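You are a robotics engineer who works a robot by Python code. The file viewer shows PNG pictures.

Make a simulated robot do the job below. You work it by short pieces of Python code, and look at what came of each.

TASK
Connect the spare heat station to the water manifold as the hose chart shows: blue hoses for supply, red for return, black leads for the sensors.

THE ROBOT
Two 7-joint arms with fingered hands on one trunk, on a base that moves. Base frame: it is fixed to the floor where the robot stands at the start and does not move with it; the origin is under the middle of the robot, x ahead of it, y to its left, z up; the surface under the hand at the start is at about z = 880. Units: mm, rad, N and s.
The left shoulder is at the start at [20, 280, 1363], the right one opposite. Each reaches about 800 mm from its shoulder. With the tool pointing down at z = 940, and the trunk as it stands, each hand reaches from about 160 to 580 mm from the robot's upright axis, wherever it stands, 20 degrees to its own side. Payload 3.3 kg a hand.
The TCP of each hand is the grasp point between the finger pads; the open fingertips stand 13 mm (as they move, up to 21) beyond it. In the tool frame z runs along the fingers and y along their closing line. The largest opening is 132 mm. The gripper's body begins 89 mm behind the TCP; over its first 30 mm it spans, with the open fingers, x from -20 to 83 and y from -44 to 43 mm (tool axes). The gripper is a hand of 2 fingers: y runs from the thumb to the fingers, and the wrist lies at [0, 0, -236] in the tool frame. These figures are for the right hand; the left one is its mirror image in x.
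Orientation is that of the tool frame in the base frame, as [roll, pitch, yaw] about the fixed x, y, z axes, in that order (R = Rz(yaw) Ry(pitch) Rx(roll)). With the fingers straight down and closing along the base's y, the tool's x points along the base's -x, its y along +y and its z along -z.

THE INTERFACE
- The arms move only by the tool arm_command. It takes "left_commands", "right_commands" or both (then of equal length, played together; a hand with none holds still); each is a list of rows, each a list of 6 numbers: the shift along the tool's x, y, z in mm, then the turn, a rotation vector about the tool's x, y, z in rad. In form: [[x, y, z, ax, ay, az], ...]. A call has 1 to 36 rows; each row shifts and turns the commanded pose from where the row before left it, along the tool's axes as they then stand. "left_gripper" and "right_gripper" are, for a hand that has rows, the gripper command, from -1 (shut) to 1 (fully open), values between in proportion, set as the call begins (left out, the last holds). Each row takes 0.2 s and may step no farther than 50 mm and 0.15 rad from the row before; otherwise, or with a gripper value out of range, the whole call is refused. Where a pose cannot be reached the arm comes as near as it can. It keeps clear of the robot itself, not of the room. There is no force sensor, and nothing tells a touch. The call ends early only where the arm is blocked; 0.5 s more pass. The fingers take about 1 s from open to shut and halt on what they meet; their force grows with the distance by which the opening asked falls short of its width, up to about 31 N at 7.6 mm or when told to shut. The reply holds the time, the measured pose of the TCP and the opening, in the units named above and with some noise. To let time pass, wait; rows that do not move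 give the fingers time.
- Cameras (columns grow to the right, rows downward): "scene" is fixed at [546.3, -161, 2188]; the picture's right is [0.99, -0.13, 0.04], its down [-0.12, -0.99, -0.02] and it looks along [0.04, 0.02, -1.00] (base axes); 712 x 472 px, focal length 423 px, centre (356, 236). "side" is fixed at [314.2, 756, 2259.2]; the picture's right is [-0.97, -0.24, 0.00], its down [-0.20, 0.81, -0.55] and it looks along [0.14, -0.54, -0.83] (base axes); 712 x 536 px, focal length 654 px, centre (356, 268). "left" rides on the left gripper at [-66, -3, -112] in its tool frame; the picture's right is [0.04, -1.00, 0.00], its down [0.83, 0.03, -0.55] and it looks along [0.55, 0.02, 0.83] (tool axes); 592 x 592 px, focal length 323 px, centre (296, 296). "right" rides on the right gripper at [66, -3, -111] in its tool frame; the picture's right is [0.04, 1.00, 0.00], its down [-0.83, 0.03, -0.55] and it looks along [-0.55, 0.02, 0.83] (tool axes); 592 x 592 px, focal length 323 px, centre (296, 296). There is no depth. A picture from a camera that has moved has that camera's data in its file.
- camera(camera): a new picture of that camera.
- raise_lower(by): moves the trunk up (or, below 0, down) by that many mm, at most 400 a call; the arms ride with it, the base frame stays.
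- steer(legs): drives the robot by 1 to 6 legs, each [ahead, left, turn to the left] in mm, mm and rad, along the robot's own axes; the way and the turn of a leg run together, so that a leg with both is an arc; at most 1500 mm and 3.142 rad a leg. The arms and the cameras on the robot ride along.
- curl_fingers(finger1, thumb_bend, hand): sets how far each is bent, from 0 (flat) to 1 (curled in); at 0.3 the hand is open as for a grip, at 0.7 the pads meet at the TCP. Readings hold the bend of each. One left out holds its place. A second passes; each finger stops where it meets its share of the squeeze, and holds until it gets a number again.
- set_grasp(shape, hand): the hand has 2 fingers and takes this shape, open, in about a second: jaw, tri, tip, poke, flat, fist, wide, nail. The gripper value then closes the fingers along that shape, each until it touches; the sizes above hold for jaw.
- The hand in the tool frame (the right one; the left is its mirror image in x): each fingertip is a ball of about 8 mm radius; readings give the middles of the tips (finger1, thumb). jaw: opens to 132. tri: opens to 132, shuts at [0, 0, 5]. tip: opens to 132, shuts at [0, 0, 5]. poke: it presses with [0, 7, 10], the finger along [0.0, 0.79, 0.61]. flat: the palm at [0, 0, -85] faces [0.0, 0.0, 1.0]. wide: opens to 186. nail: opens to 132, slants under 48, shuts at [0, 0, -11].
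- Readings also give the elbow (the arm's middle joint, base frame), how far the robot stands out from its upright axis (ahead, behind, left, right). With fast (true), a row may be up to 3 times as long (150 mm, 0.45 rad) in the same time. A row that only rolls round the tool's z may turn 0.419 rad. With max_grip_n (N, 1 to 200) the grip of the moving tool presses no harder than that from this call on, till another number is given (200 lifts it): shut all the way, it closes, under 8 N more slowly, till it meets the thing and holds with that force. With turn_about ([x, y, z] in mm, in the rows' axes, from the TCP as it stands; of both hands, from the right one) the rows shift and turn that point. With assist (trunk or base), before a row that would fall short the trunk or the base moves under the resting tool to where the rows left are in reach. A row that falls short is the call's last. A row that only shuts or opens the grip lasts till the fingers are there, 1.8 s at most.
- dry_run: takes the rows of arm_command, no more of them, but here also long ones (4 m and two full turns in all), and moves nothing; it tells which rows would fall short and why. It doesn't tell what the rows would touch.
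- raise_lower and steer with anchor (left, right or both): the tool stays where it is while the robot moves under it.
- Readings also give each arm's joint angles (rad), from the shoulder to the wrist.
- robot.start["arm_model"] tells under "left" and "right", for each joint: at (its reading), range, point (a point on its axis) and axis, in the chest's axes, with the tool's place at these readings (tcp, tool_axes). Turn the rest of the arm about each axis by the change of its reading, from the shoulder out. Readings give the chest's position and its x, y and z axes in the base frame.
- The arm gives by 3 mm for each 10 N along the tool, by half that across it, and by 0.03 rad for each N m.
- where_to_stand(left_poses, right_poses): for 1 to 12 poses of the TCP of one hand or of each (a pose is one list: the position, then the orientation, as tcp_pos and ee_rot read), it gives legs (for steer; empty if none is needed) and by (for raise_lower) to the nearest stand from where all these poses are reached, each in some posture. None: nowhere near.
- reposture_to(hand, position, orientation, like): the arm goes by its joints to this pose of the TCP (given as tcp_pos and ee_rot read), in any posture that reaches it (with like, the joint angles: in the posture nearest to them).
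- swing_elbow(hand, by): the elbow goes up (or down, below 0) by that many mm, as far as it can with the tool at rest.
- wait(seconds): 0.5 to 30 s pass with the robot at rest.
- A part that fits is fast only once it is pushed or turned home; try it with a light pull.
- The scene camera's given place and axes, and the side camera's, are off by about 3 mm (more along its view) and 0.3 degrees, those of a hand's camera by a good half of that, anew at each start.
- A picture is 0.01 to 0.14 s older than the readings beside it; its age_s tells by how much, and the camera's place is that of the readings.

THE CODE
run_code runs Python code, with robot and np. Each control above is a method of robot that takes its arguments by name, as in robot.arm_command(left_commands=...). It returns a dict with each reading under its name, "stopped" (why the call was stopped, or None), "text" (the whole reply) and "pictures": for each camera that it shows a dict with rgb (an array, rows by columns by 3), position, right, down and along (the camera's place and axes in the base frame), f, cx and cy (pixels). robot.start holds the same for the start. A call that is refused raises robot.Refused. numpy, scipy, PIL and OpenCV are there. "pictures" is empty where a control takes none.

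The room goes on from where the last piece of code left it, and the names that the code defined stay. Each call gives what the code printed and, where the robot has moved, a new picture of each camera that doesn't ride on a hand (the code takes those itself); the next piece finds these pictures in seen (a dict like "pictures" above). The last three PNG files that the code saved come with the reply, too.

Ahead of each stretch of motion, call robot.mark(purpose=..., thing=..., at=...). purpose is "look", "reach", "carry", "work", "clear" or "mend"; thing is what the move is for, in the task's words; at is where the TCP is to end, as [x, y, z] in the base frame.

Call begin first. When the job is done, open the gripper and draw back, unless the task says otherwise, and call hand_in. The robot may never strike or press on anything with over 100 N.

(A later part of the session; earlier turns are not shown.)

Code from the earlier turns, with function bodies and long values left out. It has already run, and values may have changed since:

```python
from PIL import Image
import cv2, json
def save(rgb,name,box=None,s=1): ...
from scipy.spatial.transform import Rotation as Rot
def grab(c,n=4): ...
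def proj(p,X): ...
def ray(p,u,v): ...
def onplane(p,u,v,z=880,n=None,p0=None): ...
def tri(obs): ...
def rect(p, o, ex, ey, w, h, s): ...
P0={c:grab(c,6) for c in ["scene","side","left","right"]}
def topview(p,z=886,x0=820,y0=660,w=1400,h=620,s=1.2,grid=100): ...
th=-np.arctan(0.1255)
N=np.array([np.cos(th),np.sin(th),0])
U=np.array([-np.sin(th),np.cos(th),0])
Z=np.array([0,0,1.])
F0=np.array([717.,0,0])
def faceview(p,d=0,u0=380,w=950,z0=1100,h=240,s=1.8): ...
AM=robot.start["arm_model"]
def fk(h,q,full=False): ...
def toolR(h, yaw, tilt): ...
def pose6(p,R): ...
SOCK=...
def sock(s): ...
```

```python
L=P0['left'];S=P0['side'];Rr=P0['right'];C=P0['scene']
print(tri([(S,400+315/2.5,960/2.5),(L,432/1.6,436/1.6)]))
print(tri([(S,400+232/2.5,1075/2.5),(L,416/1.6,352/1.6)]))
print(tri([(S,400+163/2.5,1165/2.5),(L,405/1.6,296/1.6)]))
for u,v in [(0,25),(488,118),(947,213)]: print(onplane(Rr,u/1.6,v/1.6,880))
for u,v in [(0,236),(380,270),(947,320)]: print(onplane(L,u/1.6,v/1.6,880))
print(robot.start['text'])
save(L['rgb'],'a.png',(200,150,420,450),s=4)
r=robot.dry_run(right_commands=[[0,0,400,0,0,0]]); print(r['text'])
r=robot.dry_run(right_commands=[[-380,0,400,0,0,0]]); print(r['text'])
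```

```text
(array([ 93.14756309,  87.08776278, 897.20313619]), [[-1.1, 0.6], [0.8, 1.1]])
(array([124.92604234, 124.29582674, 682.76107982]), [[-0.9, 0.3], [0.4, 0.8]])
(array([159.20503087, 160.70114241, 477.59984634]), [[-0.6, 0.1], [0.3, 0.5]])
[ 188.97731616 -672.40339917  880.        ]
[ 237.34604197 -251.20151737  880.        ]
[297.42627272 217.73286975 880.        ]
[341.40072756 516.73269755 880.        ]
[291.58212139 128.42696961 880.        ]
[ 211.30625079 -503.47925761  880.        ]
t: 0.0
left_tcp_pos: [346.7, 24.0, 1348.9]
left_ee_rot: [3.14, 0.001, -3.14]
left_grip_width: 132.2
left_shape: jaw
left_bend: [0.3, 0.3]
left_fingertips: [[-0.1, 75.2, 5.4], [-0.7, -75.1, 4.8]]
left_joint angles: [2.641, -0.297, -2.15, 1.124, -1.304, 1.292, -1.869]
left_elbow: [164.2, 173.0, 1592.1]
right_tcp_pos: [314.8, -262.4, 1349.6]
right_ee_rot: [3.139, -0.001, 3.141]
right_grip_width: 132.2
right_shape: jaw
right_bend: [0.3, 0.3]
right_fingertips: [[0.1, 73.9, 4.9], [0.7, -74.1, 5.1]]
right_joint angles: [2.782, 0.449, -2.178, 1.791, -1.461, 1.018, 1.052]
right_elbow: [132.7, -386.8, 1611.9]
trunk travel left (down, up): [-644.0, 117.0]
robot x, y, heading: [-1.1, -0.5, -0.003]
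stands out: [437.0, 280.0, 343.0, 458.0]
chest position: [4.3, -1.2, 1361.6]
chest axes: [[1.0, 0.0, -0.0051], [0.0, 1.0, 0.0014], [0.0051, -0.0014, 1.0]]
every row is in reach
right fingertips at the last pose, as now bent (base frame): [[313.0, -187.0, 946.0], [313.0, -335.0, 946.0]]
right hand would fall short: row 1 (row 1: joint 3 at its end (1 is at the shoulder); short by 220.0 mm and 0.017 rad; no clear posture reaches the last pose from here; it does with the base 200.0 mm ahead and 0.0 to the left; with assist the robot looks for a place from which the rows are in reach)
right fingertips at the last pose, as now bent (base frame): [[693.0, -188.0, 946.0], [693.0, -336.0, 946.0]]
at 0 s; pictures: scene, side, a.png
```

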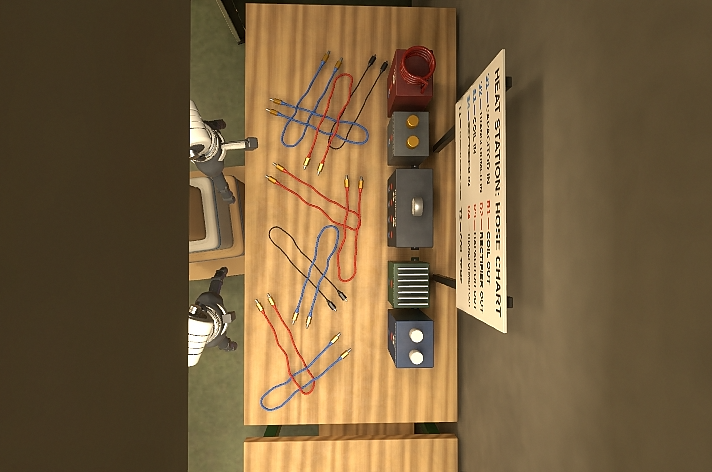

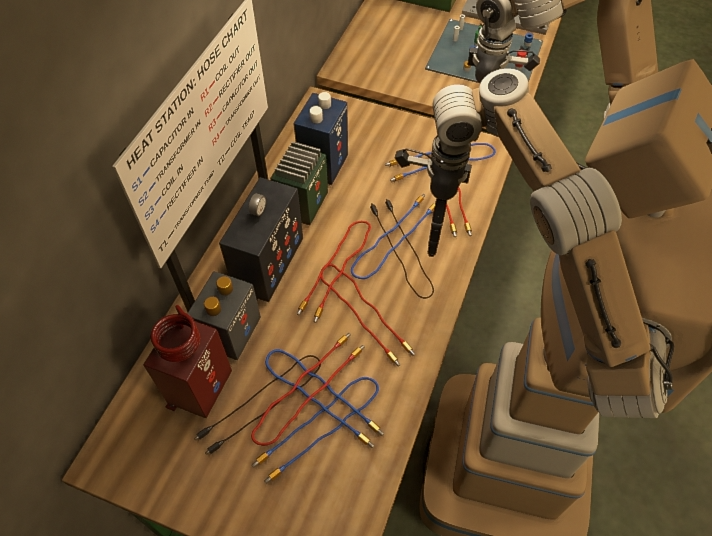

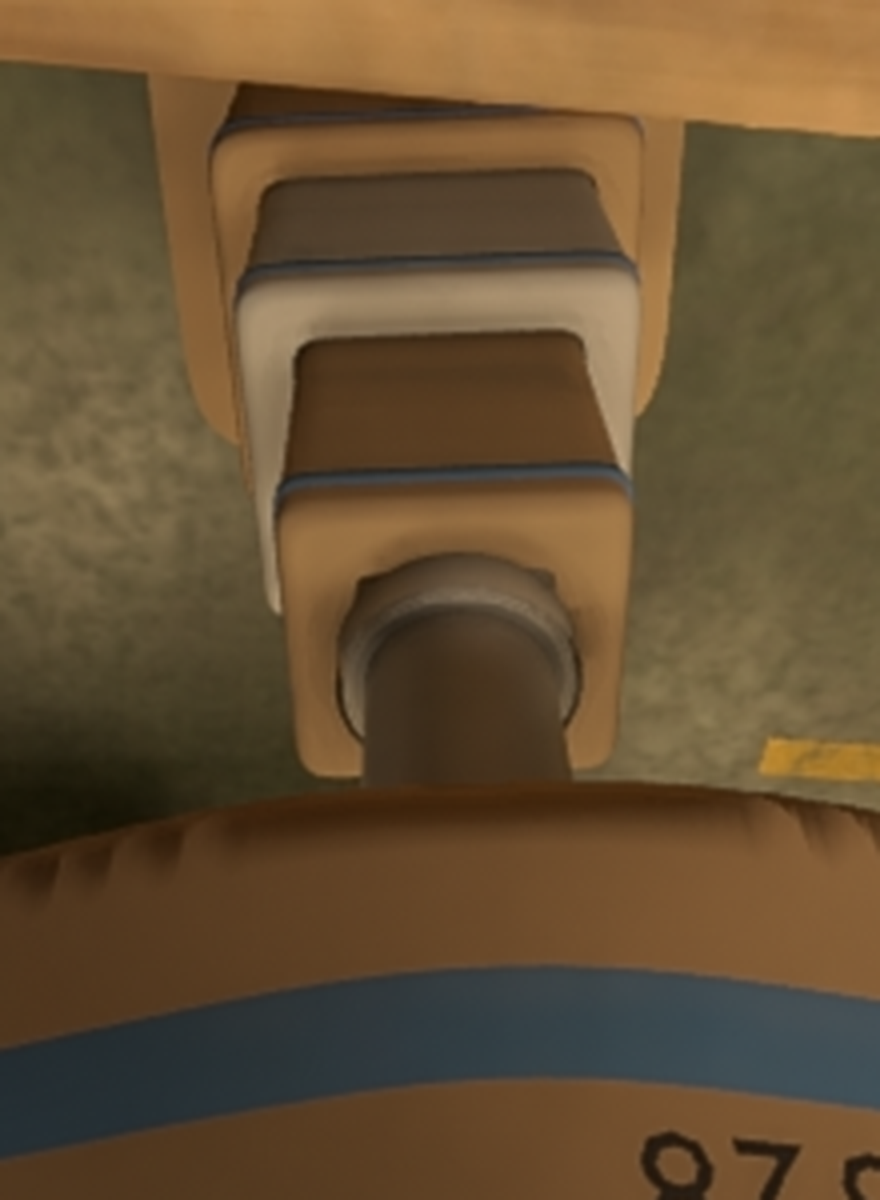

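```python
import time
from scipy.optimize import least_squares
def B2W(u,n,z): return F0+U*u+N*n+Z*z
def W2B(X): d=np.asarray(X,float)-F0; return np.array([d@U,d@N,d[2]])
def rod(a,t):
    K=np.array([[0,-a[2],a[1]],[a[2],0,-a[0]],[-a[1],a[0],0]]); return np.eye(3)+np.sin(t)*K+(1-np.cos(t))*K@K
_M={h:(np.array([np.array(a)/np.linalg.norm(a) for a in AM[h]['axis']]),np.array(AM[h]['point']),np.array(AM[h]['at']),np.array(AM[h]['tcp']),Rot.from_matrix(np.array(AM[h]['tool_axes']).T).as_matrix(),np.array(AM[h]['range'])) for h in AM}
def fk(h,q):
    ax,pt,at,tcp,TA,_=_M[h]; R=np.eye(3); t=np.zeros(3); pts=np.empty((7,3));axs=np.empty((7,3))
    for i in range(7):
        pts[i]=R@pt[i]+t; axs[i]=R@ax[i]; Ri=rod(ax[i],q[i]-at[i]); t=R@(pt[i]-Ri@pt[i])+t; R=R@Ri
    return R@tcp+t,R@TA,pts,axs
def logR(R):
    v=np.array([R[2,1]-R[1,2],R[0,2]-R[2,0],R[1,0]-R[0,1]])/2; s=np.linalg.norm(v); c=(np.trace(R)-1)/2
    return v if s<1e-9 else v/s*np.arctan2(s,c)
def ik(h,p,R,q0,it=60):
    rg=_M[h][5]; mid=rg.mean(1); half=(rg[:,1]-rg[:,0])/2; q=np.array(q0,float)
    for k in range(it):
        T,A,pts,axs=fk(h,q); e=np.r_[(p-T)/200,logR(R@A.T)]
        J=np.vstack([np.cross(axs,T-pts).T/200,axs.T])
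        x=(q-mid)/half; W=1/(1+30*x**8)
        Jp=(W[:,None]*J.T)@np.linalg.inv(J@(W[:,None]*J.T)+1e-4*np.eye(6))
        g=-x**7*0.5 if k<it-8 else 0*x
        dq=Jp@e+(np.eye(7)-Jp@J)@g
        dq*=min(1,0.4/(np.abs(dq).max()+1e-9)); q=np.clip(q+dq,rg[:,0],rg[:,1])
        if k>10 and np.abs(dq).max()<1e-3: break
    T,A,pts,axs=fk(h,q); err=np.linalg.norm(p-T)+200*np.linalg.norm(logR(R@A.T))
    mg=np.minimum(q-rg[:,0],rg[:,1]-q)
    return q,err,mg.min(),int(mg.argmin())+1,pts
def tochest(st,p,R):
    u,n,dz,hd=st; Rc=rod(Z,th+hd); c=B2W(u,n,1361.6+dz)+Rc@[5,0,0]
    return Rc.T@(p-c),Rc.T@R
seeds={'right':[[0.8,0.6,-1.0,1.2,0,-1.0,1.0],[1.5,0.8,-1.5,1.2,-1,0,1],[0.3,0.3,0,1.5,0,-1,1.57],[2.7,0.45,-2.1,1.7,-1.4,1,1]]}
seeds['left']=seeds['right']
def best(h,st,p,R):
    pc,Rc=tochest(st,p,R); out=[]
    for s in seeds[h]:
        q,err,m,j,pts=ik(h,pc,Rc,s)
        out.append((m if err<2 else -err/100,j,q))
    return max(out,key=lambda o:o[0])
print(W2B([0,0,0]))
for tilt in [30,38]:
 for dz in [0,-80,-160]:
  st=(-88,-570,dz,0)
  for h,ss in [('right',['traI','traT','recI','S4','S3','S2','S1','T2','T1'])]:
    print(tilt,dz,h,[(s,round(b[0],2),b[1]) for s in ss for b in [best(h,st,sock(s)-N*14,toolR(h,th,np.radians(tilt)))]])
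print(best('right',(-88,-570,-80,0),sock('S4')-N*14,toolR('right',th,np.radians(35))))
print(best('left',(-88,-570,-80,0),sock('S1')-N*14,toolR('left',th,np.radians(35))))
```

```text
[ -89.28313115 -711.41937174    0.        ]
30 0 right [('traI', np.float64(0.75), 5), ('traT', np.float64(0.5), 5), ('recI', np.float64(0.67), 5), ('S4', np.float64(0.37), 2), ('S3', np.float64(0.2), 2), ('S2', np.float64(-0.61), 2), ('S1', np.float64(-1.72), 2), ('T2', np.float64(0.27), 2), ('T1', np.float64(0.06), 2)]
30 -80 right [('traI', np.float64(0.54), 5), ('traT', np.float64(0.39), 5), ('recI', np.float64(0.45), 5), ('S4', np.float64(0.38), 2), ('S3', np.float64(0.25), 2), ('S2', np.float64(0.09), 2), ('S1', np.float64(-1.27), 2), ('T2', np.float64(0.24), 2), ('T1', np.float64(0.02), 2)]
30 -160 right [('traI', np.float64(0.43), 5), ('traT', np.float64(0.32), 5), ('recI', np.float64(0.37), 5), ('S4', np.float64(0.33), 5), ('S3', np.float64(0.2), 2), ('S2', np.float64(0.08), 2), ('S1', np.float64(-0.66), 2), ('T2', np.float64(0.21), 2), ('T1', np.float64(-0.4), 2)]
38 0 right [('traI', np.float64(0.99), 5), ('traT', np.float64(0.63), 5), ('recI', np.float64(0.87), 2), ('S4', np.float64(0.46), 2), ('S3', np.float64(0.29), 2), ('S2', np.float64(0.05), 2), ('S1', np.float64(-1.76), 2), ('T2', np.float64(0.36), 2), ('T1', np.float64(0.15), 2)]
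38 -80 right [('traI', np.float64(0.73), 5), ('traT', np.float64(0.47), 5), ('recI', np.float64(0.54), 5), ('S4', np.float64(0.48), 2), ('S3', np.float64(0.34), 2), ('S2', np.float64(0.18), 2), ('S1', np.float64(-0.28), 2), ('T2', np.float64(0.29), 2), ('T1', np.float64(0.1), 2)]
38 -160 right [('traI', np.float64(0.52), 5), ('traT', np.float64(0.37), 5), ('recI', np.float64(0.4), 5), ('S4', np.float64(0.34), 5), ('S3', np.float64(0.27), 2), ('S2', np.float64(0.16), 2), ('S1', np.float64(0.02), 2), ('T2', np.float64(0.27), 2), ('T1', np.float64(0.03), 2)]
(np.float64(0.4440886613752455), 2, array([ 0.9605756 ,  0.04265866, -0.97112451,  1.14758514, -0.91210275,
       -1.17047435,  0.23868152]))
(np.float64(0.4356304727892908), 2, array([ 0.96819681,  0.03420047, -0.98205658,  1.13497947, -0.91067563,
       -1.16727104,  0.24522245]))
at 0 s; pictures: none, as the robot has not moved
```

```python
PL={'K1a':(366.5,-10.7,62),'K1b':(385,-46,62),'B1a':(372,-151,62),'B1b':(394,-191,62),'B2a':(250,-339,162),'B2b':(217,-350,162),
'Rd1a':(47,-204,-111),'Rd1b':(62.5,-249,-111),'Rd2a':(-5,-81,89),'Rd2b':(1.5,-124,95),'Rd3a':(45,-330,149),'Rd3b':(8,-357,149),
'B3a':(-421,-241,-106),'B3b':(-408,-283,-106),'K2a':(-346,-141,-48),'K2b':(-376,-172,-48),'B4a':(-476,-161,40),'B4b':(-521,-128,40),'Rd4a':(-360,-357,117),'Rd4b':(-378,-393,117)}
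def follow(h,st,path,q):
    out=[]
    for p,R in path:
        pc,Rc=tochest(st,p,R); q,err,m,j,pts=ik(h,pc,Rc,q,it=25); out.append((m if err<2 else -err/100,j,q,pts))
    return out
QN=np.array([0.8,0.4,-1.0,1.3,-0.7,-1.0,0.4])
def pickcheck(h,st,pl,tilt=35,wrap=0):
    u,n,y=pl; y=y+wrap; sg=1 if h=='left' else -1
    p0=B2W(st[0]+sg*200,st[1]+450,1000); p1=B2W(u,n,894)
    path=[(p0+(p1-p0)*t,toolR(h,th+np.radians(y*t),np.radians(tilt))) for t in np.linspace(0,1,9)]
    o=follow(h,st,path,QN)
    return o[-1]
for st in [(-88,-570,-60,0),(-88,-570,0,0),(-88,-680,-60,0)]:
    print(st)
    for k,pl in PL.items():
        if k[-1]=='b' and k not in('B4b','K1b'): continue
        s=''
        for h in ['left','right']:
            for wrap in ([0] if abs(pl[2])<100 else [0,-360*np.sign(pl[2])]):
                m,j,q,pts=pickcheck(h,st,pl,35,wrap)
                if m>-0.3: s+=f' | {h} {pl[2]+wrap:.0f}: {m:.2f} j{j} q={q.round(1)}'
        print(' ',k,s)
```

```text
(-88, -570, -60, 0)
  K1a  | left 62: 0.64 j6 q=[ 0.7  0.3 -0.5  0.9  0.3 -1.4 -0.6]
  K1b  | left 62: 0.55 j6 q=[ 0.6  0.4 -0.5  1.2  0.3 -1.5 -0.5]
  B1a  | left 62: 0.34 j6 q=[ 0.2  0.6 -0.4  1.8  0.  -1.7 -0.2]
  B2a 
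  Rd1a  | left 249: 0.00 j3 q=[ 1.6 -0.2  2.6  1.3  1.2  0.2  0.2]
  Rd2a  | right 89: 0.05 j2 q=[ 1.3 -0.3 -2.4  0.3 -0.2  0.8 -0.1]
  Rd3a 
  B3a 
  K2a  | right -48: 0.18 j6 q=[ 0.5  0.4 -0.9  1.8  0.  -1.8  0.1]
  B4a  | right 40: 0.04 j6 q=[ 0.8 -0.2  1.7  1.6 -1.  -2.  -2.7]
  B4b  | right 40: 0.13 j6 q=[ 0.8 -0.   1.5  1.3 -1.1 -1.9 -2.5]
  Rd4a  | right 117: 0.16 j5 q=[ 1.6 -0.1  2.3  1.9  1.3  0.2 -0.7]
(-88, -570, 0, 0)
  K1a  | left 62: 0.55 j4 q=[ 0.9  0.3 -0.7  0.6 -0.3 -1.1  0.1]
  K1b  | left 62: 0.78 j6 q=[ 0.7  0.5 -0.7  0.9 -0.3 -1.2  0.2]
  B1a  | left 62: 0.53 j6 q=[ 0.2  0.6 -0.5  1.6 -0.1 -1.5  0. ]
  B2a 
  Rd1a  | left -111: -0.07 j6 q=[ 0.6 -0.3  1.1  1.  -1.3 -2.  -2.8] | left 249: 0.07 j6 q=[ 0.4 -0.3  0.2  1.2  0.7 -1.9  2.1]
  Rd2a 
  Rd3a 
  B3a  | right -106: -0.13 j5 q=[ 1.3  0.1 -2.2  1.2 -1.5 -0.1  3. ] | right 254: -0.27 j3 q=[ 1.5 -0.  -2.6  1.3 -1.2  0.2 -3. ]
  K2a  | right -48: 0.16 j5 q=[ 1.3  0.1 -2.2  1.4 -1.3 -0.6  2.3]
  B4a  | right 40: 1.00 j4 q=[ 0.6  1.2 -1.2  1.5 -0.5  0.  -0.6]
  B4b  | right 40: 0.90 j5 q=[ 0.7  1.1 -1.3  1.2 -0.6  0.2 -0.7]
  Rd4a  | right 117: 0.50 j5 q=[ 0.9  1.1 -1.6  1.7 -1.   0.2 -1.5]
(-88, -680, -60, 0)
  K1a 
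  K1b 
  B1a  | left 62: 0.54 j6 q=[ 0.6  0.4 -0.5  1.2  0.3 -1.5 -0.5]
  B2a 
  Rd1a  | left -111: 0.00 j7 q=[ 1.1  0.   0.5  0.1 -0.7 -1.5 -3. ] | left 249: 0.22 j2 q=[ 1.1 -0.2  0.5  0.3  0.7 -1.6  2. ]
  Rd2a 
  Rd3a 
  B3a  | right -106: -0.02 j6 q=[ 0.7  0.2 -0.6  1.1  0.  -2.   0.6]
  K2a  | right -48: 0.44 j6 q=[ 0.7  0.2 -0.9  1.2  0.3 -1.6 -0.3]
  B4a  | right 40: 0.36 j5 q=[ 0.7  0.1  1.   1.  -1.1 -1.5 -2.1]
  B4b  | right 40: 0.37 j4 q=[ 0.9  0.5  0.6  0.4 -0.9 -1.1 -2.1]
  Rd4a
at 0 s; pictures: none, as the robot has not moved
```

```python
def bfk(h,Q):
    ax,pt,at,tcp,TA,_=_M[h]; n=len(Q); R=np.tile(np.eye(3),(n,1,1)); t=np.zeros((n,3)); pts=np.empty((n,7,3));axs=np.empty((n,7,3))
    for i in range(7):
        a=ax[i];K=np.array([[0,-a[2],a[1]],[a[2],0,-a[0]],[-a[1],a[0],0]]);d=(Q[:,i]-at[i])[:,None,None]
        Ri=np.eye(3)+np.sin(d)*K+(1-np.cos(d))*(K@K)
        pts[:,i]=R@pt[i]+t; axs[:,i]=R@a; t=np.einsum('nij,nj->ni',R,pt[i]-Ri@pt[i])+t; R=R@Ri
    return R@tcp+t,R@TA,pts,axs
def bik(h,p,R,Q0,it=40,gain=0.5):
    rg=_M[h][5]; mid=rg.mean(1); half=(rg[:,1]-rg[:,0])/2; Q=np.array(Q0,float)
    for k in range(it+1):
        T,A,pts,axs=bfk(h,Q); e=np.c_[(p-T)/200,Rot.from_matrix(R@A.transpose(0,2,1)).as_rotvec()]
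        if k==it: break
        J=np.concatenate([np.cross(axs,T[:,None]-pts)/200,axs],2).transpose(0,2,1)
        lo=Q-rg[:,0];hi=rg[:,1]-Q; m=np.minimum(lo,hi); W=1/(1+10*np.exp(-m/0.05))
        JT=W[:,:,None]*J.transpose(0,2,1)
        Jp=JT@np.linalg.inv(J@JT+2e-4*np.eye(6))
        g=(np.exp(-lo/0.25)-np.exp(-hi/0.25))*gain if k<it-5 else 0*Q
        dq=np.einsum('nij,nj->ni',Jp,e-np.einsum('nij,nj->ni',J,g))+g
        dq*=np.minimum(1,0.35/(np.abs(dq).max(1)+1e-9))[:,None]; Q=np.clip(Q+dq,rg[:,0],rg[:,1])
    err=200*np.linalg.norm(e,axis=1); mg=np.minimum(Q-rg[:,0],rg[:,1]-Q)
    return Q,np.where(err<3,mg.min(1),-err/100),mg.argmin(1)+1,pts
import itertools
SUS=np.arange(-450,351,80)+2
def plan(h,pl,s,tilt,wrap,stands,n=10):
    # follow from the socket back to the plug; give least margin on the way and at both ends
    u,nn,y=pl; y+=wrap; p0=sock(s)-N*14; p1=B2W(u,nn,894); Q=np.tile(QN,(len(stands),1)); ms=[]
    for t in np.linspace(0,1,n):
        p=p0+(p1-p0)*t+Z*70*np.sin(np.pi*t); R=toolR(h,th+np.radians(y*t),np.radians(tilt))
        pr=[tochest(st,p,R) for st in stands]
        Q,m,j,pts=bik(h,np.array([a for a,b in pr]),np.array([b for a,b in pr]),Q,it=30 if t==0 else 14); ms.append(m)
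    return np.min(ms,0),ms[0],ms[-1],Q,j
stands=[(u,n,dz,0) for u in SUS for n in(-570,-640) for dz in(-60,20,100)]
jobs=[('B4a','traI'),('B3a','S4'),('B3b','recI'),('B4b','S2'),('Rd2a','traO'),('Rd2b','R4'),('B2a','S1'),('B2b','capI'),('Rd1a','coilO'),('Rd1b','R1'),('Rd3a','capO'),('Rd3b','R3'),('Rd4a','recO'),('Rd4b','R2'),('B1a','S3'),('B1b','coilI')]
t0=time.time()
for tilt in [25,33]:
  print('tilt',tilt)
  for k,s in jobs:
    res=[]
    for h in['left','right']:
        for wrap in ([0] if abs(PL[k][2])<100 else [0,-360*np.sign(PL[k][2])]):
            m,m0,m1,Q,j=plan(h,PL[k],s,tilt,wrap,stands)
            res+=[(round(float(m[i]),2),h[0],int(PL[k][2]+wrap),tuple(int(x) for x in stands[i][:3])) for i in range(len(stands))]
    res.sort(reverse=True); print(k,s,sum(r[0]>0.15 for r in res),res[:4])
print(time.time()-t0)
```

```text
tilt 25
B4a traI 19 [(0.56, 'r', 40, (-48, -570, 20)), (0.51, 'r', 40, (-128, -570, 20)), (0.48, 'r', 40, (-208, -570, 100)), (0.44, 'r', 40, (32, -570, 20))]
B3a S4 18 [(0.48, 'r', -106, (112, -570, 100)), (0.48, 'l', -106, (-448, -570, 20)), (0.47, 'l', -106, (-448, -570, 100)), (0.41, 'r', -106, (32, -570, 100))]
B3b recI 16 [(0.37, 'l', -106, (-448, -570, 20)), (0.34, 'r', -106, (32, -570, 100)), (0.32, 'r', -106, (192, -570, 20)), (0.3, 'r', -106, (-48, -570, 100))]
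B4b S2 1 [(0.31, 'r', 40, (32, -570, 20)), (0.14, 'r', 40, (-48, -570, -60)), (0.13, 'r', 40, (32, -570, -60)), (-0.14, 'r', 40, (32, -640, -60))]
Rd2a traO 3 [(0.51, 'r', 89, (112, -570, -60)), (0.38, 'r', 89, (32, -570, -60)), (0.32, 'r', 89, (112, -570, 20)), (0.08, 'r', 89, (-48, -570, -60))]
Rd2b R4 23 [(0.49, 'r', 95, (272, -570, 20)), (0.46, 'r', 95, (192, -570, 20)), (0.43, 'r', 95, (112, -570, -60)), (0.42, 'r', 95, (192, -570, -60))]
B2a S1 15 [(0.47, 'r', 162, (352, -570, 20)), (0.42, 'r', 162, (352, -570, -60)), (0.36, 'r', 162, (272, -570, -60)), (0.34, 'r', 162, (352, -570, 100))]
B2b capI 20 [(0.47, 'r', 162, (352, -570, 100)), (0.47, 'r', 162, (352, -570, 20)), (0.41, 'r', 162, (272, -570, 20)), (0.38, 'l', -198, (-128, -570, 100))]
Rd1a coilO 20 [(0.65, 'l', -111, (-128, -570, 100)), (0.5, 'l', -111, (-48, -570, 100)), (0.49, 'l', -111, (-208, -570, 20)), (0.47, 'l', -111, (-128, -570, 20))]
Rd1b R1 22 [(0.62, 'l', -111, (-288, -570, 100)), (0.56, 'l', -111, (-208, -570, 100)), (0.45, 'l', -111, (-368, -570, 20)), (0.43, 'l', -111, (-288, -570, -60))]
Rd3a capO 24 [(0.55, 'r', 149, (352, -570, 100)), (0.49, 'r', 149, (272, -570, 100)), (0.38, 'r', 149, (272, -570, -60)), (0.37, 'r', 149, (352, -570, 20))]
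Rd3b R3 31 [(0.56, 'r', 149, (272, -570, 100)), (0.56, 'r', 149, (192, -570, 100)), (0.55, 'r', 149, (112, -570, 100)), (0.48, 'r', 149, (272, -570, 20))]
Rd4a recO 20 [(0.66, 'r', 117, (32, -570, 100)), (0.64, 'r', 117, (112, -570, 100)), (0.61, 'r', 117, (-48, -570, 100)), (0.54, 'r', 117, (-128, -570, 100))]
Rd4b R2 10 [(0.57, 'r', 117, (112, -570, 100)), (0.39, 'r', 117, (192, -570, 20)), (0.32, 'r', 117, (32, -570, 100)), (0.29, 'r', 117, (192, -570, 100))]
B1a S3 8 [(0.45, 'r', 62, (352, -570, 20)), (0.42, 'r', 62, (352, -570, -60)), (0.39, 'l', 62, (-288, -640, -60)), (0.36, 'l', 62, (-208, -570, 20))]
B1b coilI 20 [(0.48, 'l', 62, (32, -570, 100)), (0.45, 'l', 62, (-208, -570, 20)), (0.45, 'l', 62, (-288, -570, -60)), (0.44, 'l', 62, (-48, -570, 100))]
tilt 33
B4a traI 27 [(0.78, 'r', 40, (32, -570, 20)), (0.77, 'r', 40, (-48, -570, 20)), (0.74, 'r', 40, (-128, -570, 100)), (0.72, 'r', 40, (-128, -570, 20))]
B3a S4 26 [(0.68, 'l', -106, (-448, -570, 20)), (0.57, 'r', -106, (192, -570, 100)), (0.52, 'r', -106, (112, -570, 100)), (0.51, 'l', -106, (-448, -570, 100))]
B3b recI 17 [(0.6, 'l', -106, (-448, -570, 20)), (0.51, 'r', -106, (112, -570, 100)), (0.44, 'l', -106, (-448, -570, 100)), (0.38, 'l', -106, (-448, -640, -60))]
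B4b S2 3 [(0.26, 'r', 40, (32, -570, 20)), (0.25, 'r', 40, (32, -570, -60)), (0.16, 'r', 40, (-48, -570, 20)), (0.14, 'r', 40, (-48, -570, -60))]
Rd2a traO 7 [(0.5, 'r', 89, (112, -570, -60)), (0.49, 'r', 89, (32, -570, -60)), (0.43, 'r', 89, (112, -570, 20)), (0.22, 'r', 89, (-48, -570, -60))]
Rd2b R4 17 [(0.62, 'r', 95, (192, -570, 20)), (0.57, 'r', 95, (112, -570, 20)), (0.5, 'r', 95, (272, -570, 20)), (0.48, 'r', 95, (272, -570, -60))]
B2a S1 15 [(0.49, 'r', 162, (352, -570, -60)), (0.47, 'r', 162, (352, -570, 20)), (0.38, 'r', 162, (352, -640, -60)), (0.36, 'r', 162, (272, -570, -60))]
B2b capI 24 [(0.47, 'r', 162, (352, -570, 20)), (0.46, 'r', 162, (352, -570, 100)), (0.45, 'r', 162, (352, -570, -60)), (0.41, 'r', 162, (352, -640, -60))]
Rd1a coilO 26 [(0.64, 'l', -111, (-128, -570, 20)), (0.62, 'l', -111, (-208, -570, 20)), (0.6, 'l', -111, (-48, -570, 20)), (0.53, 'l', -111, (-128, -570, 100))]
Rd1b R1 19 [(0.66, 'l', -111, (-208, -570, 100)), (0.58, 'l', -111, (-288, -570, 20)), (0.51, 'l', -111, (-208, -640, 20)), (0.49, 'l', -111, (-208, -570, 20))]
Rd3a capO 19 [(0.51, 'r', 149, (272, -570, 100)), (0.48, 'r', 149, (272, -570, 20)), (0.45, 'r', 149, (352, -570, 100)), (0.44, 'r', 149, (352, -570, 20))]
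Rd3b R3 37 [(0.56, 'r', 149, (112, -570, 100)), (0.55, 'r', 149, (192, -570, 100)), (0.54, 'r', 149, (272, -570, 100)), (0.53, 'r', 149, (112, -570, 20))]
Rd4a recO 27 [(0.72, 'r', 117, (-48, -570, 100)), (0.68, 'r', 117, (32, -570, 100)), (0.66, 'r', 117, (-128, -570, 100)), (0.58, 'r', 117, (-48, -640, 20))]
Rd4b R2 11 [(0.47, 'r', 117, (112, -570, 20)), (0.46, 'r', 117, (112, -570, 100)), (0.43, 'r', 117, (32, -570, 100)), (0.41, 'r', 117, (32, -570, 20))]
B1a S3 16 [(0.58, 'r', 62, (352, -570, 20)), (0.52, 'r', 62, (352, -570, -60)), (0.46, 'l', 62, (-208, -570, 20)), (0.41, 'r', 62, (352, -640, -60))]
B1b coilI 27 [(0.75, 'l', 62, (-48, -570, 100)), (0.63, 'l', 62, (-208, -570, 20)), (0.61, 'l', 62, (32, -570, 100)), (0.58, 'l', 62, (-128, -570, 100))]
18.02992033958435
at 0 s; pictures: none, as the robot has not moved
```

```python
print('leg foot',W2B(onplane(L,137/1.6,257/1.6,0)).round(), 'leg ray at z 600',W2B(onplane(L,0,300/1.6,600)).round())
for z in (200,260,320): print(z,onplane(Rr,487/1.6,70/1.6,z).round(),onplane(Rr,600/1.6,140/1.6,z).round(),onplane(S,424,500,z).round(),onplane(L,385/1.6,300/1.6,z).round())
print('table corners',W2B(onplane(Rr,0,25/1.6,880)).round(),W2B(onplane(S,63,483,880)).round())
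us=[-88,-28,32,92,152,212]; dzs=[-60,-20,20,60,100]
stands=[(u,-570,dz,0) for dz in dzs for u in us]
for k,s in [('B4a','traI'),('B3a','S4'),('B3b','recI'),('B3a','recI'),('Rd2a','traO'),('Rd2b','R4'),('K2a','traT'),('B4b','S2'),('Rd4a','recO'),('Rd4b','R2'),('K2b','T1')]:
    m,m0,m1,Q,j=plan('right',PL[k],s,32,0,stands)
    print(k,s); print(m.reshape(5,6).round(2))
save(L['rgb'],'a.png',(0,120,150,260),s=5)
save(C['rgb']*1.5,'b.png',(200,400,480,472),s=4)
save(Rr['rgb'],'c.png',(0,0,120,380),s=3)
```

```text
leg foot [ 852. -658.    0.] leg ray at z 600 [ 738. -600.  600.]
200 [ 148. -241.  200.] [252.  -4. 200.] [239. 201. 200.] [ 83. 249. 200.]
260 [ 153. -243.  260.] [252. -16. 260.] [241. 217. 260.] [ 99. 238. 260.]
320 [ 158. -244.  320.] [252. -28. 320.] [244. 233. 320.] [114. 228. 320.]
table corners [-733. -440.  880.] [564. 212. 880.]
B4a traI
[[ 0.51  0.55  0.57  0.58  0.34 -0.68]
 [ 0.6   0.64  0.66  0.59 -0.2  -1.21]
 [ 0.72  0.75  0.75  0.42 -0.37 -1.07]
 [ 0.84  0.77  0.48 -0.24 -0.76 -1.87]
 [ 0.65  0.42 -0.13 -0.49 -1.37 -1.69]]
B3a S4
[[ -0.94  -0.72   0.     0.14   0.15   0.18]
 [ -0.47  -0.28   0.     0.16   0.19   0.23]
 [ -0.05   0.04   0.12   0.21   0.23   0.22]
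 [  0.12   0.17   0.24   0.34   0.35   0.31]
 [-10.72   0.31   0.38   0.48   0.64   0.43]]
B3b recI
[[-0.83 -0.55 -0.18  0.    0.14  0.17]
 [-0.64 -0.39  0.    0.15  0.18  0.22]
 [-0.18  0.01  0.01  0.18  0.22  0.24]
 [ 0.08  0.15  0.23  0.19  0.17  0.28]
 [ 0.22  0.28  0.37  0.49  0.19 -0.24]]
B3a recI
[[-0.38 -0.11  0.    0.14  0.16  0.2 ]
 [-0.41  0.    0.13  0.17  0.2   0.23]
 [ 0.01  0.07  0.16  0.2   0.21  0.25]
 [ 0.14  0.2   0.29  0.26  0.24  0.28]
 [ 0.28  0.34  0.44  0.57  0.19 -0.24]]
Rd2a traO
[[-0.03  0.28  0.48  0.48  0.54 -0.21]
 [-0.27  0.18  0.4   0.56  0.45 -1.37]
 [-0.6  -0.2   0.18  0.41  0.21 -1.22]
 [-0.62 -0.74 -0.57 -0.18 -0.36 -0.66]
 [-0.82 -0.6  -0.44 -2.93 -0.44 -1.2 ]]
Rd2b R4
[[ 0.04 -0.67  0.38  0.41  0.42  0.44]
 [ 0.05  0.21  0.33  0.4   0.46  0.51]
 [-0.35  0.19  0.42  0.52  0.57  0.61]
 [-0.72 -0.31  0.2   0.45  0.51  0.44]
 [-0.71 -0.41 -0.27 -0.15 -0.16 -0.41]]
K2a traT
[[ 0.19  0.21  0.25  0.31  0.4  -0.33]
 [ 0.2   0.23  0.29  0.39  0.5  -4.37]
 [ 0.22  0.28  0.37  0.47  0.48 -5.17]
 [ 0.28  0.34  0.45  0.58  0.35 -0.68]
 [ 0.34  0.48  0.61  0.54 -0.25 -0.61]]
B4b S2
[[  0.1    0.14   0.27  -0.09  -1.02  -1.31]
 [  0.03   0.26   0.37  -0.29  -1.1   -1.44]
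 [-12.28   0.24   0.31  -0.83  -1.06  -1.9 ]
 [ -0.87 -11.8   -0.22  -0.64  -1.45  -1.74]
 [-11.64 -11.39  -0.77  -1.46  -1.99  -2.12]]
Rd4a recO
[[ 0.39  0.41  0.38  0.29  0.24 -0.04]
 [ 0.35  0.42  0.47  0.4   0.36  0.04]
 [ 0.48  0.55  0.55  0.5   0.39  0.08]
 [ 0.66  0.65  0.62  0.59  0.32 -0.47]
 [ 0.73  0.71  0.7   0.52  0.17 -0.53]]
Rd4b R2
[[-5.780e+00 -6.100e+00 -7.040e+00  2.600e-01  2.000e-01  1.000e-02]
 [-5.740e+00 -7.290e+00  1.200e-01  3.200e-01  3.300e-01  7.000e-02]
 [-7.520e+00  2.900e-01  3.900e-01  4.200e-01  4.400e-01  1.200e-01]
 [-5.900e-01  2.700e-01  4.800e-01  6.000e-01  3.800e-01 -2.300e-01]
 [-1.093e+01  1.600e-01  4.200e-01  6.000e-01  2.500e-01 -5.400e-01]]
K2b T1
[[-0.1  -0.04  0.02  0.25  0.28  0.31]
 [ 0.08  0.11  0.15  0.28  0.33  0.38]
 [ 0.07  0.22  0.27  0.3   0.31  0.38]
 [ 0.03  0.28  0.39  0.38  0.27  0.4 ]
 [-0.89  0.25  0.45  0.48  0.41  0.54]]
at 0 s; pictures: a.png, b.png, c.png
```

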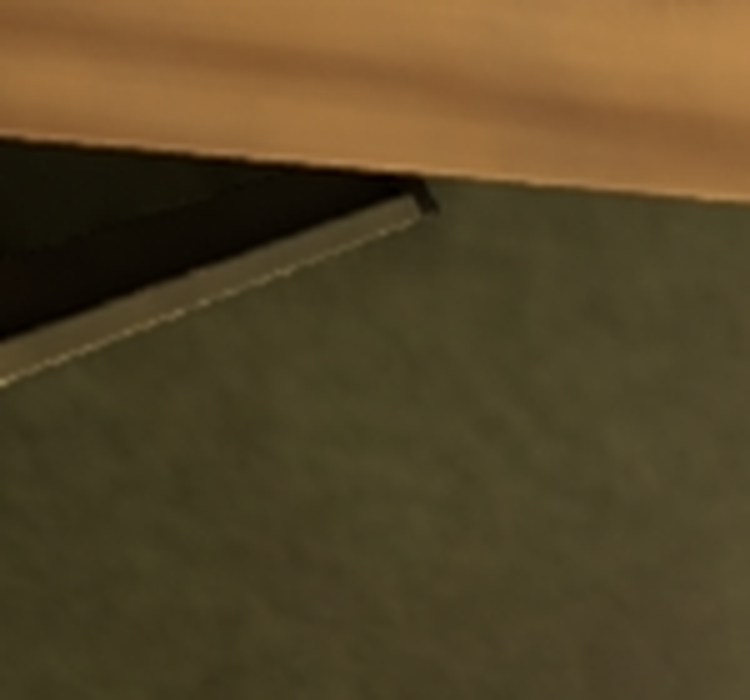

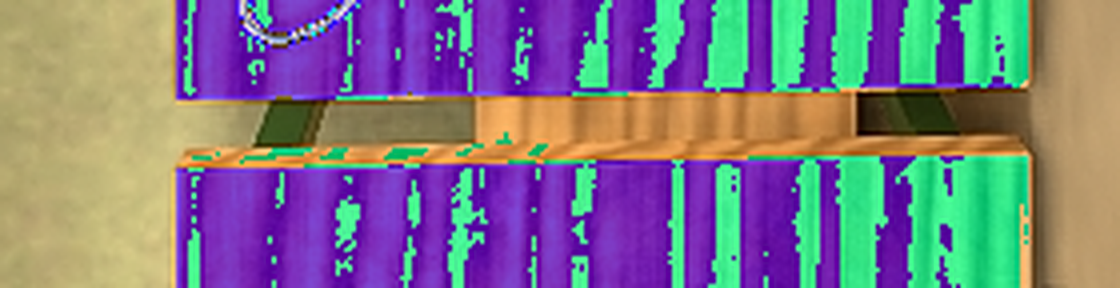

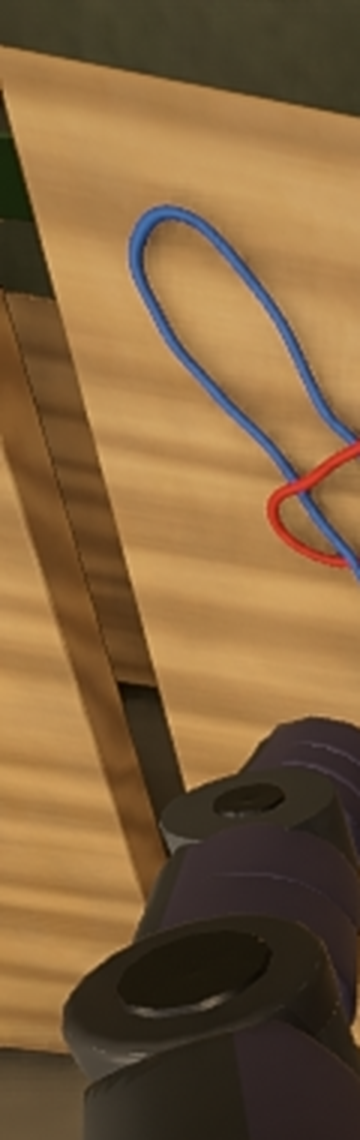

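```python
def save(rgb,name,box=None,s=1):
    im=Image.fromarray(np.clip(np.asarray(rgb),0,255).astype(np.uint8))
    if box: im=im.crop(box)
    im=im.resize((int(im.width*s),int(im.height*s)),Image.LANCZOS); im.save(name)
for z in (100,200,300,400,500,600,700):
    print(z,'front',W2B(onplane(C,319,430,z)).round(),W2B(onplane(Rr,10,98,z)).round(),'back',W2B(onplane(C,414,428,z)).round(),W2B(onplane(Rr,46,229,z)).round(),'leg',W2B(onplane(C,273,430,z)).round(),W2B(onplane(Rr,4,59,z)).round())
```

```text
100 front [-1077.  -251.   100.] [-1325.  -216.   100.] back [-1075.   214.   100.] [-1324.   287.   100.] leg [-1073.  -474.   100.] [-1309.  -334.   100.]
200 front [-1034.  -246.   200.] [-1251.  -232.   200.] back [-1032.   197.   200.] [-1251.   234.   200.] leg [-1031.  -458.   200.] [-1237.  -341.   200.]
300 front [-991. -241.  300.] [-1177.  -248.   300.] back [-990.  179.  300.] [-1177.   181.   300.] leg [-988. -443.  300.] [-1164.  -348.   300.]
400 front [-948. -237.  400.] [-1104.  -264.   400.] back [-947.  162.  400.] [-1103.   128.   400.] leg [-945. -427.  400.] [-1092.  -355.   400.]
500 front [-905. -232.  500.] [-1030.  -280.   500.] back [-904.  145.  500.] [-1030.    76.   500.] leg [-902. -412.  500.] [-1019.  -362.   500.]
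600 front [-862. -227.  600.] [-956. -295.  600.] back [-861.  127.  600.] [-956.   23.  600.] leg [-860. -396.  600.] [-946. -370.  600.]
700 front [-820. -222.  700.] [-883. -311.  700.] back [-818.  110.  700.] [-882.  -30.  700.] leg [-817. -381.  700.] [-874. -377.  700.]
at 0 s; pictures: none, as the robot has not moved
```

```python
ps=[robot.camera(camera='right')['pictures']['right'] for i in range(6)]
print(np.array([p['position'] for p in ps]).std(0),np.array([p['along'] for p in ps]).std(0))
ST={'r':robot.start}
def upd(r):
    ST['r']=r
    if r.get('stopped'): print('STOPPED:',r['stopped'])
    return r
def tcp(h,r=None):
    r=r or ST['r']; return np.array(r[h+'_tcp_pos'],float),Rot.from_euler('xyz',r[h+'_ee_rot']).as_matrix()
def stand():
    x,y,hd=ST['r']['robot x, y, heading']; b=W2B([x,y,0]); return (b[0],b[1],ST['r']['chest position'][2]-1361.6,hd-th)
def drive(u,n):
    x,y,hd=ST['r']['robot x, y, heading']; d=B2W(u,n,0)-[x,y,0]; dt=th-hd
    if abs(dt)<0.01: dt=0.
    v=rod(Z,-hd-dt/2)@d
    return upd(robot.steer(legs=[[float(v[0]),float(v[1]),float(dt)]]))
robot.mark(purpose='reach',thing='blue hose for S4',at=[float(x) for x in B2W(-421,-241,960)])
r=drive(70,-570); print(r['text'])
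r=upd(robot.raise_lower(by=60)); print(stand())
```

```text
[0.00000000e+00 5.68434189e-14 0.00000000e+00] [0. 0. 0.]
t: 2.4
left_tcp_pos: [504.6, 120.2, 1349.2]
left_ee_rot: [3.14, -0.002, 3.023]
left_grip_width: 132.2
left_shape: jaw
left_bend: [0.3, 0.3]
left_fingertips: [[-0.1, 75.2, 5.4], [-0.7, -75.1, 4.8]]
left_joint angles: [2.642, -0.3, -2.154, 1.122, -1.302, 1.299, -1.869]
left_elbow: [341.4, 289.3, 1590.4]
right_tcp_pos: [439.3, -161.9, 1350.2]
right_ee_rot: [-3.141, -0.003, 3.022]
right_grip_width: 132.2
right_shape: jaw
right_bend: [0.3, 0.3]
right_fingertips: [[0.1, 73.9, 4.9], [0.7, -74.1, 5.1]]
right_joint angles: [2.784, 0.452, -2.178, 1.794, -1.461, 1.018, 1.052]
right_elbow: [247.1, -263.2, 1611.9]
trunk travel left (down, up): [-644.0, 117.0]
robot x, y, heading: [157.0, 136.9, -0.117]
stands out: [437.0, 312.0, 343.0, 459.0]
chest position: [162.4, 135.4, 1361.6]
chest axes: [[0.9929, -0.1186, -0.0049], [0.1186, 0.9929, 0.0014], [0.0048, -0.0019, 1.0]]
(np.float64(65.98980236434753), np.float64(-572.7753451257433), 61.600000000000136, np.float64(0.007847271905309705))
at 4 s; pictures: scene, side
```

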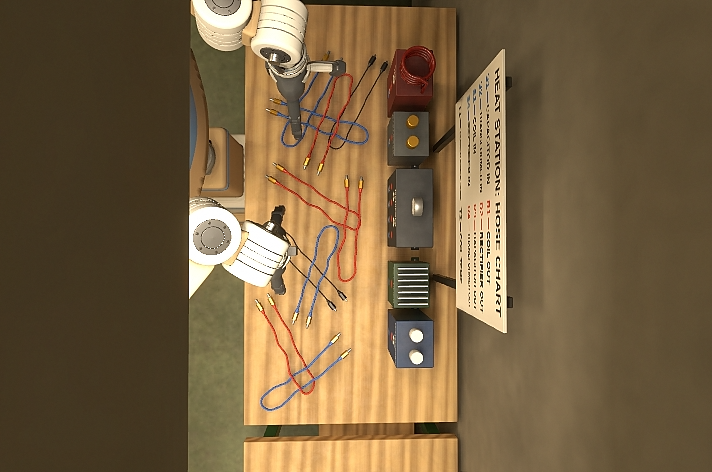

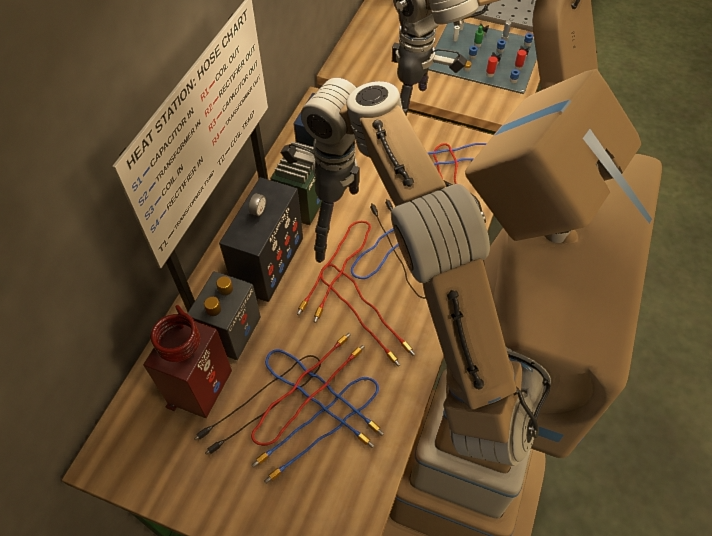

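```python
def cam(c):
    p=dict(robot.camera(camera=c)['pictures'][c]); p['rgb']=np.asarray(p['rgb'],np.float32)
    for k in ['position','right','down','along']: p[k]=np.asarray(p[k],float)
    return p
a=cam('right');b=cam('right'); print('noise',(a['rgb']-b['rgb']).std())
P1={c:cam(c) for c in['left','right']}
def chestframe(r=None):
    r=r or ST['r']; return np.array(r['chest position']),Rot.from_matrix(np.array(r['chest axes']).T).as_matrix()
def w2c(p,R):
    c,Rc=chestframe(); return Rc.T@(p-c),Rc.T@R
def fkw(h,q):
    c,Rc=chestframe(); T,A,pts,axs=fk(h,np.array(q)); return Rc@T+c,Rc@A,pts@Rc.T+c
def qnow(h): return np.array(ST['r'][h+'_joint angles'])
for h in['left','right']: print(fkw(h,qnow(h))[0]-tcp(h)[0])
TILT=np.radians(32)
def follow(h,path,q,it=14):
    Q=np.array([q],float); out=[]
    for i,(p,R) in enumerate(path):
        pc,Rc=w2c(p,R); Q,m,j,pts=bik(h,pc[None],Rc[None],Q,it=it if i else 40); out.append((float(m[0]),int(j[0]),Q[0].copy()))
    return out
def backpath(h,u,n,y,s,k=10):
    p0=sock(s)-N*14; p1=B2W(u,n,894)
    return [(p0+(p1-p0)*t+Z*70*np.sin(np.pi*t),toolR(h,th+np.radians(y*t),TILT)) for t in np.linspace(0,1,k)]
Rg=toolR('right',th+np.radians(-106),TILT)
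o=follow('right',backpath('right',-421,-241,-106,'S4')+[(B2W(-421,-241,z),Rg) for z in(950,1000,1040)],QN)
for m,j,q in o: print(round(m,2),j,q.round(2))
qR=o[-1][2]
def jpath(h,q0,q1):
    for t in np.linspace(0,1,9):
        T,A,pts=fkw(h,q0+(q1-q0)*t); print(W2B(T).round(),'wrist',W2B(pts[5]).round(),'elbow',W2B(pts[3]).round())
jpath('right',qnow('right'),qR)
Rl=toolR('left',th+np.radians(-80),TILT); pl=B2W(110,-190,1050)
o=follow('left',[(B2W(200,-150,1050),toolR('left',th,TILT)),(B2W(150,-170,1050),toolR('left',th-0.7,TILT)),(pl,Rl)],QN)
for m,j,q in o: print(round(m,2),j,q.round(2))
qL=o[-1][2]; jpath('left',qnow('left'),qL)
save(P1['right']['rgb'],'a.png',s=1.6)
```

```text
noise 3.3920941
[-4.65075967  2.21215975  2.45824852]
[-3.85365004  2.26067575  3.54859409]
0.75 2 [ 0.85  0.35 -1.25  0.98 -0.51 -0.67  0.01]
0.85 2 [ 0.79  0.45 -1.13  1.22 -0.61 -0.92  0.22]
0.71 5 [ 0.69  0.48 -0.95  1.37 -0.75 -1.14  0.4 ]
0.62 5 [ 0.54  0.45 -0.68  1.47 -0.84 -1.37  0.46]
0.46 6 [ 0.41  0.41 -0.49  1.55 -0.75 -1.55  0.41]
0.36 6 [ 0.33  0.41 -0.43  1.59 -0.59 -1.65  0.39]
0.31 6 [ 0.29  0.43 -0.41  1.58 -0.43 -1.7   0.42]
0.3 6 [ 0.25  0.45 -0.39  1.52 -0.31 -1.71  0.47]
0.32 6 [ 0.23  0.46 -0.36  1.42 -0.22 -1.69  0.53]
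0.37 6 [ 0.23  0.45 -0.3   1.27 -0.14 -1.64  0.59]
0.18 6 [ 0.19  0.46 -0.2   1.51 -0.14 -1.83  0.5 ]
0.02 6 [ 0.2   0.5  -0.2   1.67  0.   -1.99  0.35]
-0.35 6 [ 0.23  0.51 -0.16  1.77  0.   -2.01  0.29]
[-193. -259. 1412.] wrist [-194. -259. 1648.] elbow [-319. -437. 1673.]
[-116. -180. 1359.] wrist [-145. -222. 1590.] elbow [-318. -369. 1629.]
[ -11. -127. 1339.] wrist [-108. -204. 1539.] elbow [-318. -318. 1568.]
[  67.  -82. 1361.] wrist [ -89. -194. 1499.] elbow [-320. -287. 1495.]
[  65.  -20. 1393.] wrist [ -91. -183. 1464.] elbow [-324. -279. 1416.]
[ -27.   44. 1378.] wrist [-115. -170. 1425.] elbow [-329. -295. 1339.]
[-178.   57. 1284.] wrist [-161. -161. 1374.] elbow [-336. -334. 1269.]
[-327.  -32. 1147.] wrist [-225. -169. 1310.] elbow [-344. -392. 1215.]
[-420. -215. 1038.] wrist [-300. -206. 1242.] elbow [-352. -465. 1181.]
0.36 6 [ 0.29  0.17 -0.64  1.96 -0.33 -1.65 -0.59]
0.14 2 [ 0.05 -0.27 -0.27  1.98  0.17 -1.59 -2.22]
-0.57 2 [ 0.21 -0.4   0.02  1.78  0.15 -1.87 -3.  ]
[  95. -229. 1411.] wrist [  95. -229. 1647.] elbow [ 259. -426. 1673.]
[ -30. -261. 1321.] wrist [  30. -242. 1549.] elbow [ 249. -362. 1623.]
[-160. -341. 1321.] wrist [ -13. -285. 1497.] elbow [ 242. -316. 1560.]
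[-245. -384. 1421.] wrist [ -29. -319. 1492.] elbow [ 236. -290. 1487.]
[-248. -319. 1544.] wrist [ -15. -318. 1508.] elbow [ 233. -284. 1410.]
[-170. -165. 1570.] wrist [  28. -278. 1509.] elbow [ 231. -300. 1334.]
[ -46.  -32. 1442.] wrist [  93. -222. 1465.] elbow [ 231. -337. 1264.]
[  76.  -33. 1219.] wrist [ 174. -187. 1369.] elbow [ 233. -394. 1207.]
[ 158. -186. 1031.] wrist [ 260. -211. 1242.] elbow [ 234. -469. 1168.]
at 4 s; pictures: a.png
```

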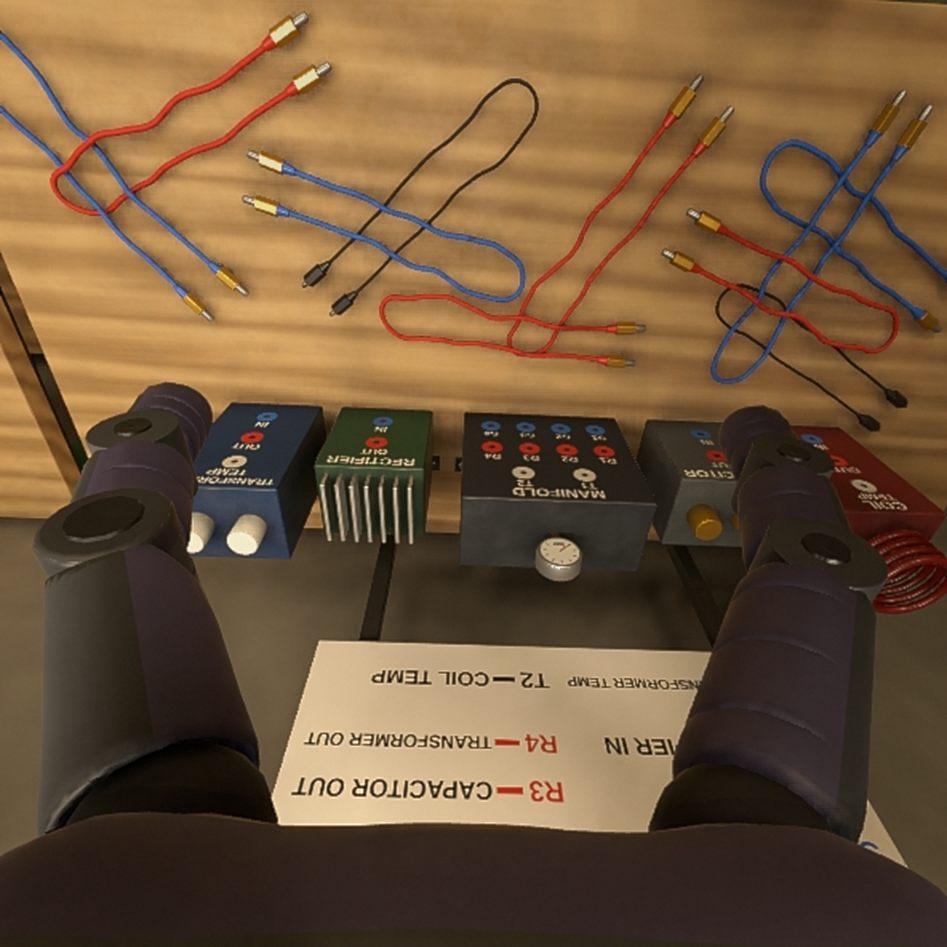

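```python
CMD={}
def sync(h): CMD[h]=tcp(h)
def rows_from(start,poses):
    p,R=start; rows=[]
    for p1,R1 in poses:
        d=R.T@(p1-p); w=Rot.from_matrix(R.T@R1).as_rotvec(); rows.append([float(x) for x in np.r_[d,w]]); p,R=p1,R1
    return rows
def dry(h,poses,start=None):
    r=robot.dry_run(**{h+'_commands':rows_from(start or CMD[h],poses)}); return r['text'].split('\n')[0]
def PZ(h,u,n,z,y,t=None): return (B2W(u,n,z),toolR(h,th+np.radians(y),TILT if t is None else np.radians(t)))
sync('right');sync('left')
h='right'
way=[PZ(h,-300,-250,1200,-20,15),PZ(h,-390,-245,1030,-70,28),PZ(h,-421,-241,955,-106),PZ(h,-421,-241,894,-106),PZ(h,-421,-241,950,-106),PZ(h,-300,-150,970,-53),PZ(h,-157,-60,930,0),PZ(h,-157,-14,918,0)]
print(dry(h,way))
way[0]=PZ(h,-290,-200,1150,0,20); way[1]=PZ(h,-360,-220,1000,-50,30)
print(dry(h,way))
print(robot.dry_run(right_commands=rows_from(CMD[h],way[:4])))
```

```text
every row is in reach
every row is in reach
{'stopped': None, 'text': 'every row is in reach\nright fingertips at the last pose, as now bent (base frame): [[493.0, -416.0, 892.0], [357.0, -358.0, 891.0]]', 'every row is in reach': '', 'right fingertips at the last pose, as now bent (base frame)': [[493.0, -416.0, 892.0], [357.0, -358.0, 891.0]], 'pictures': {}}
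at 4 s; pictures: scene, side
```

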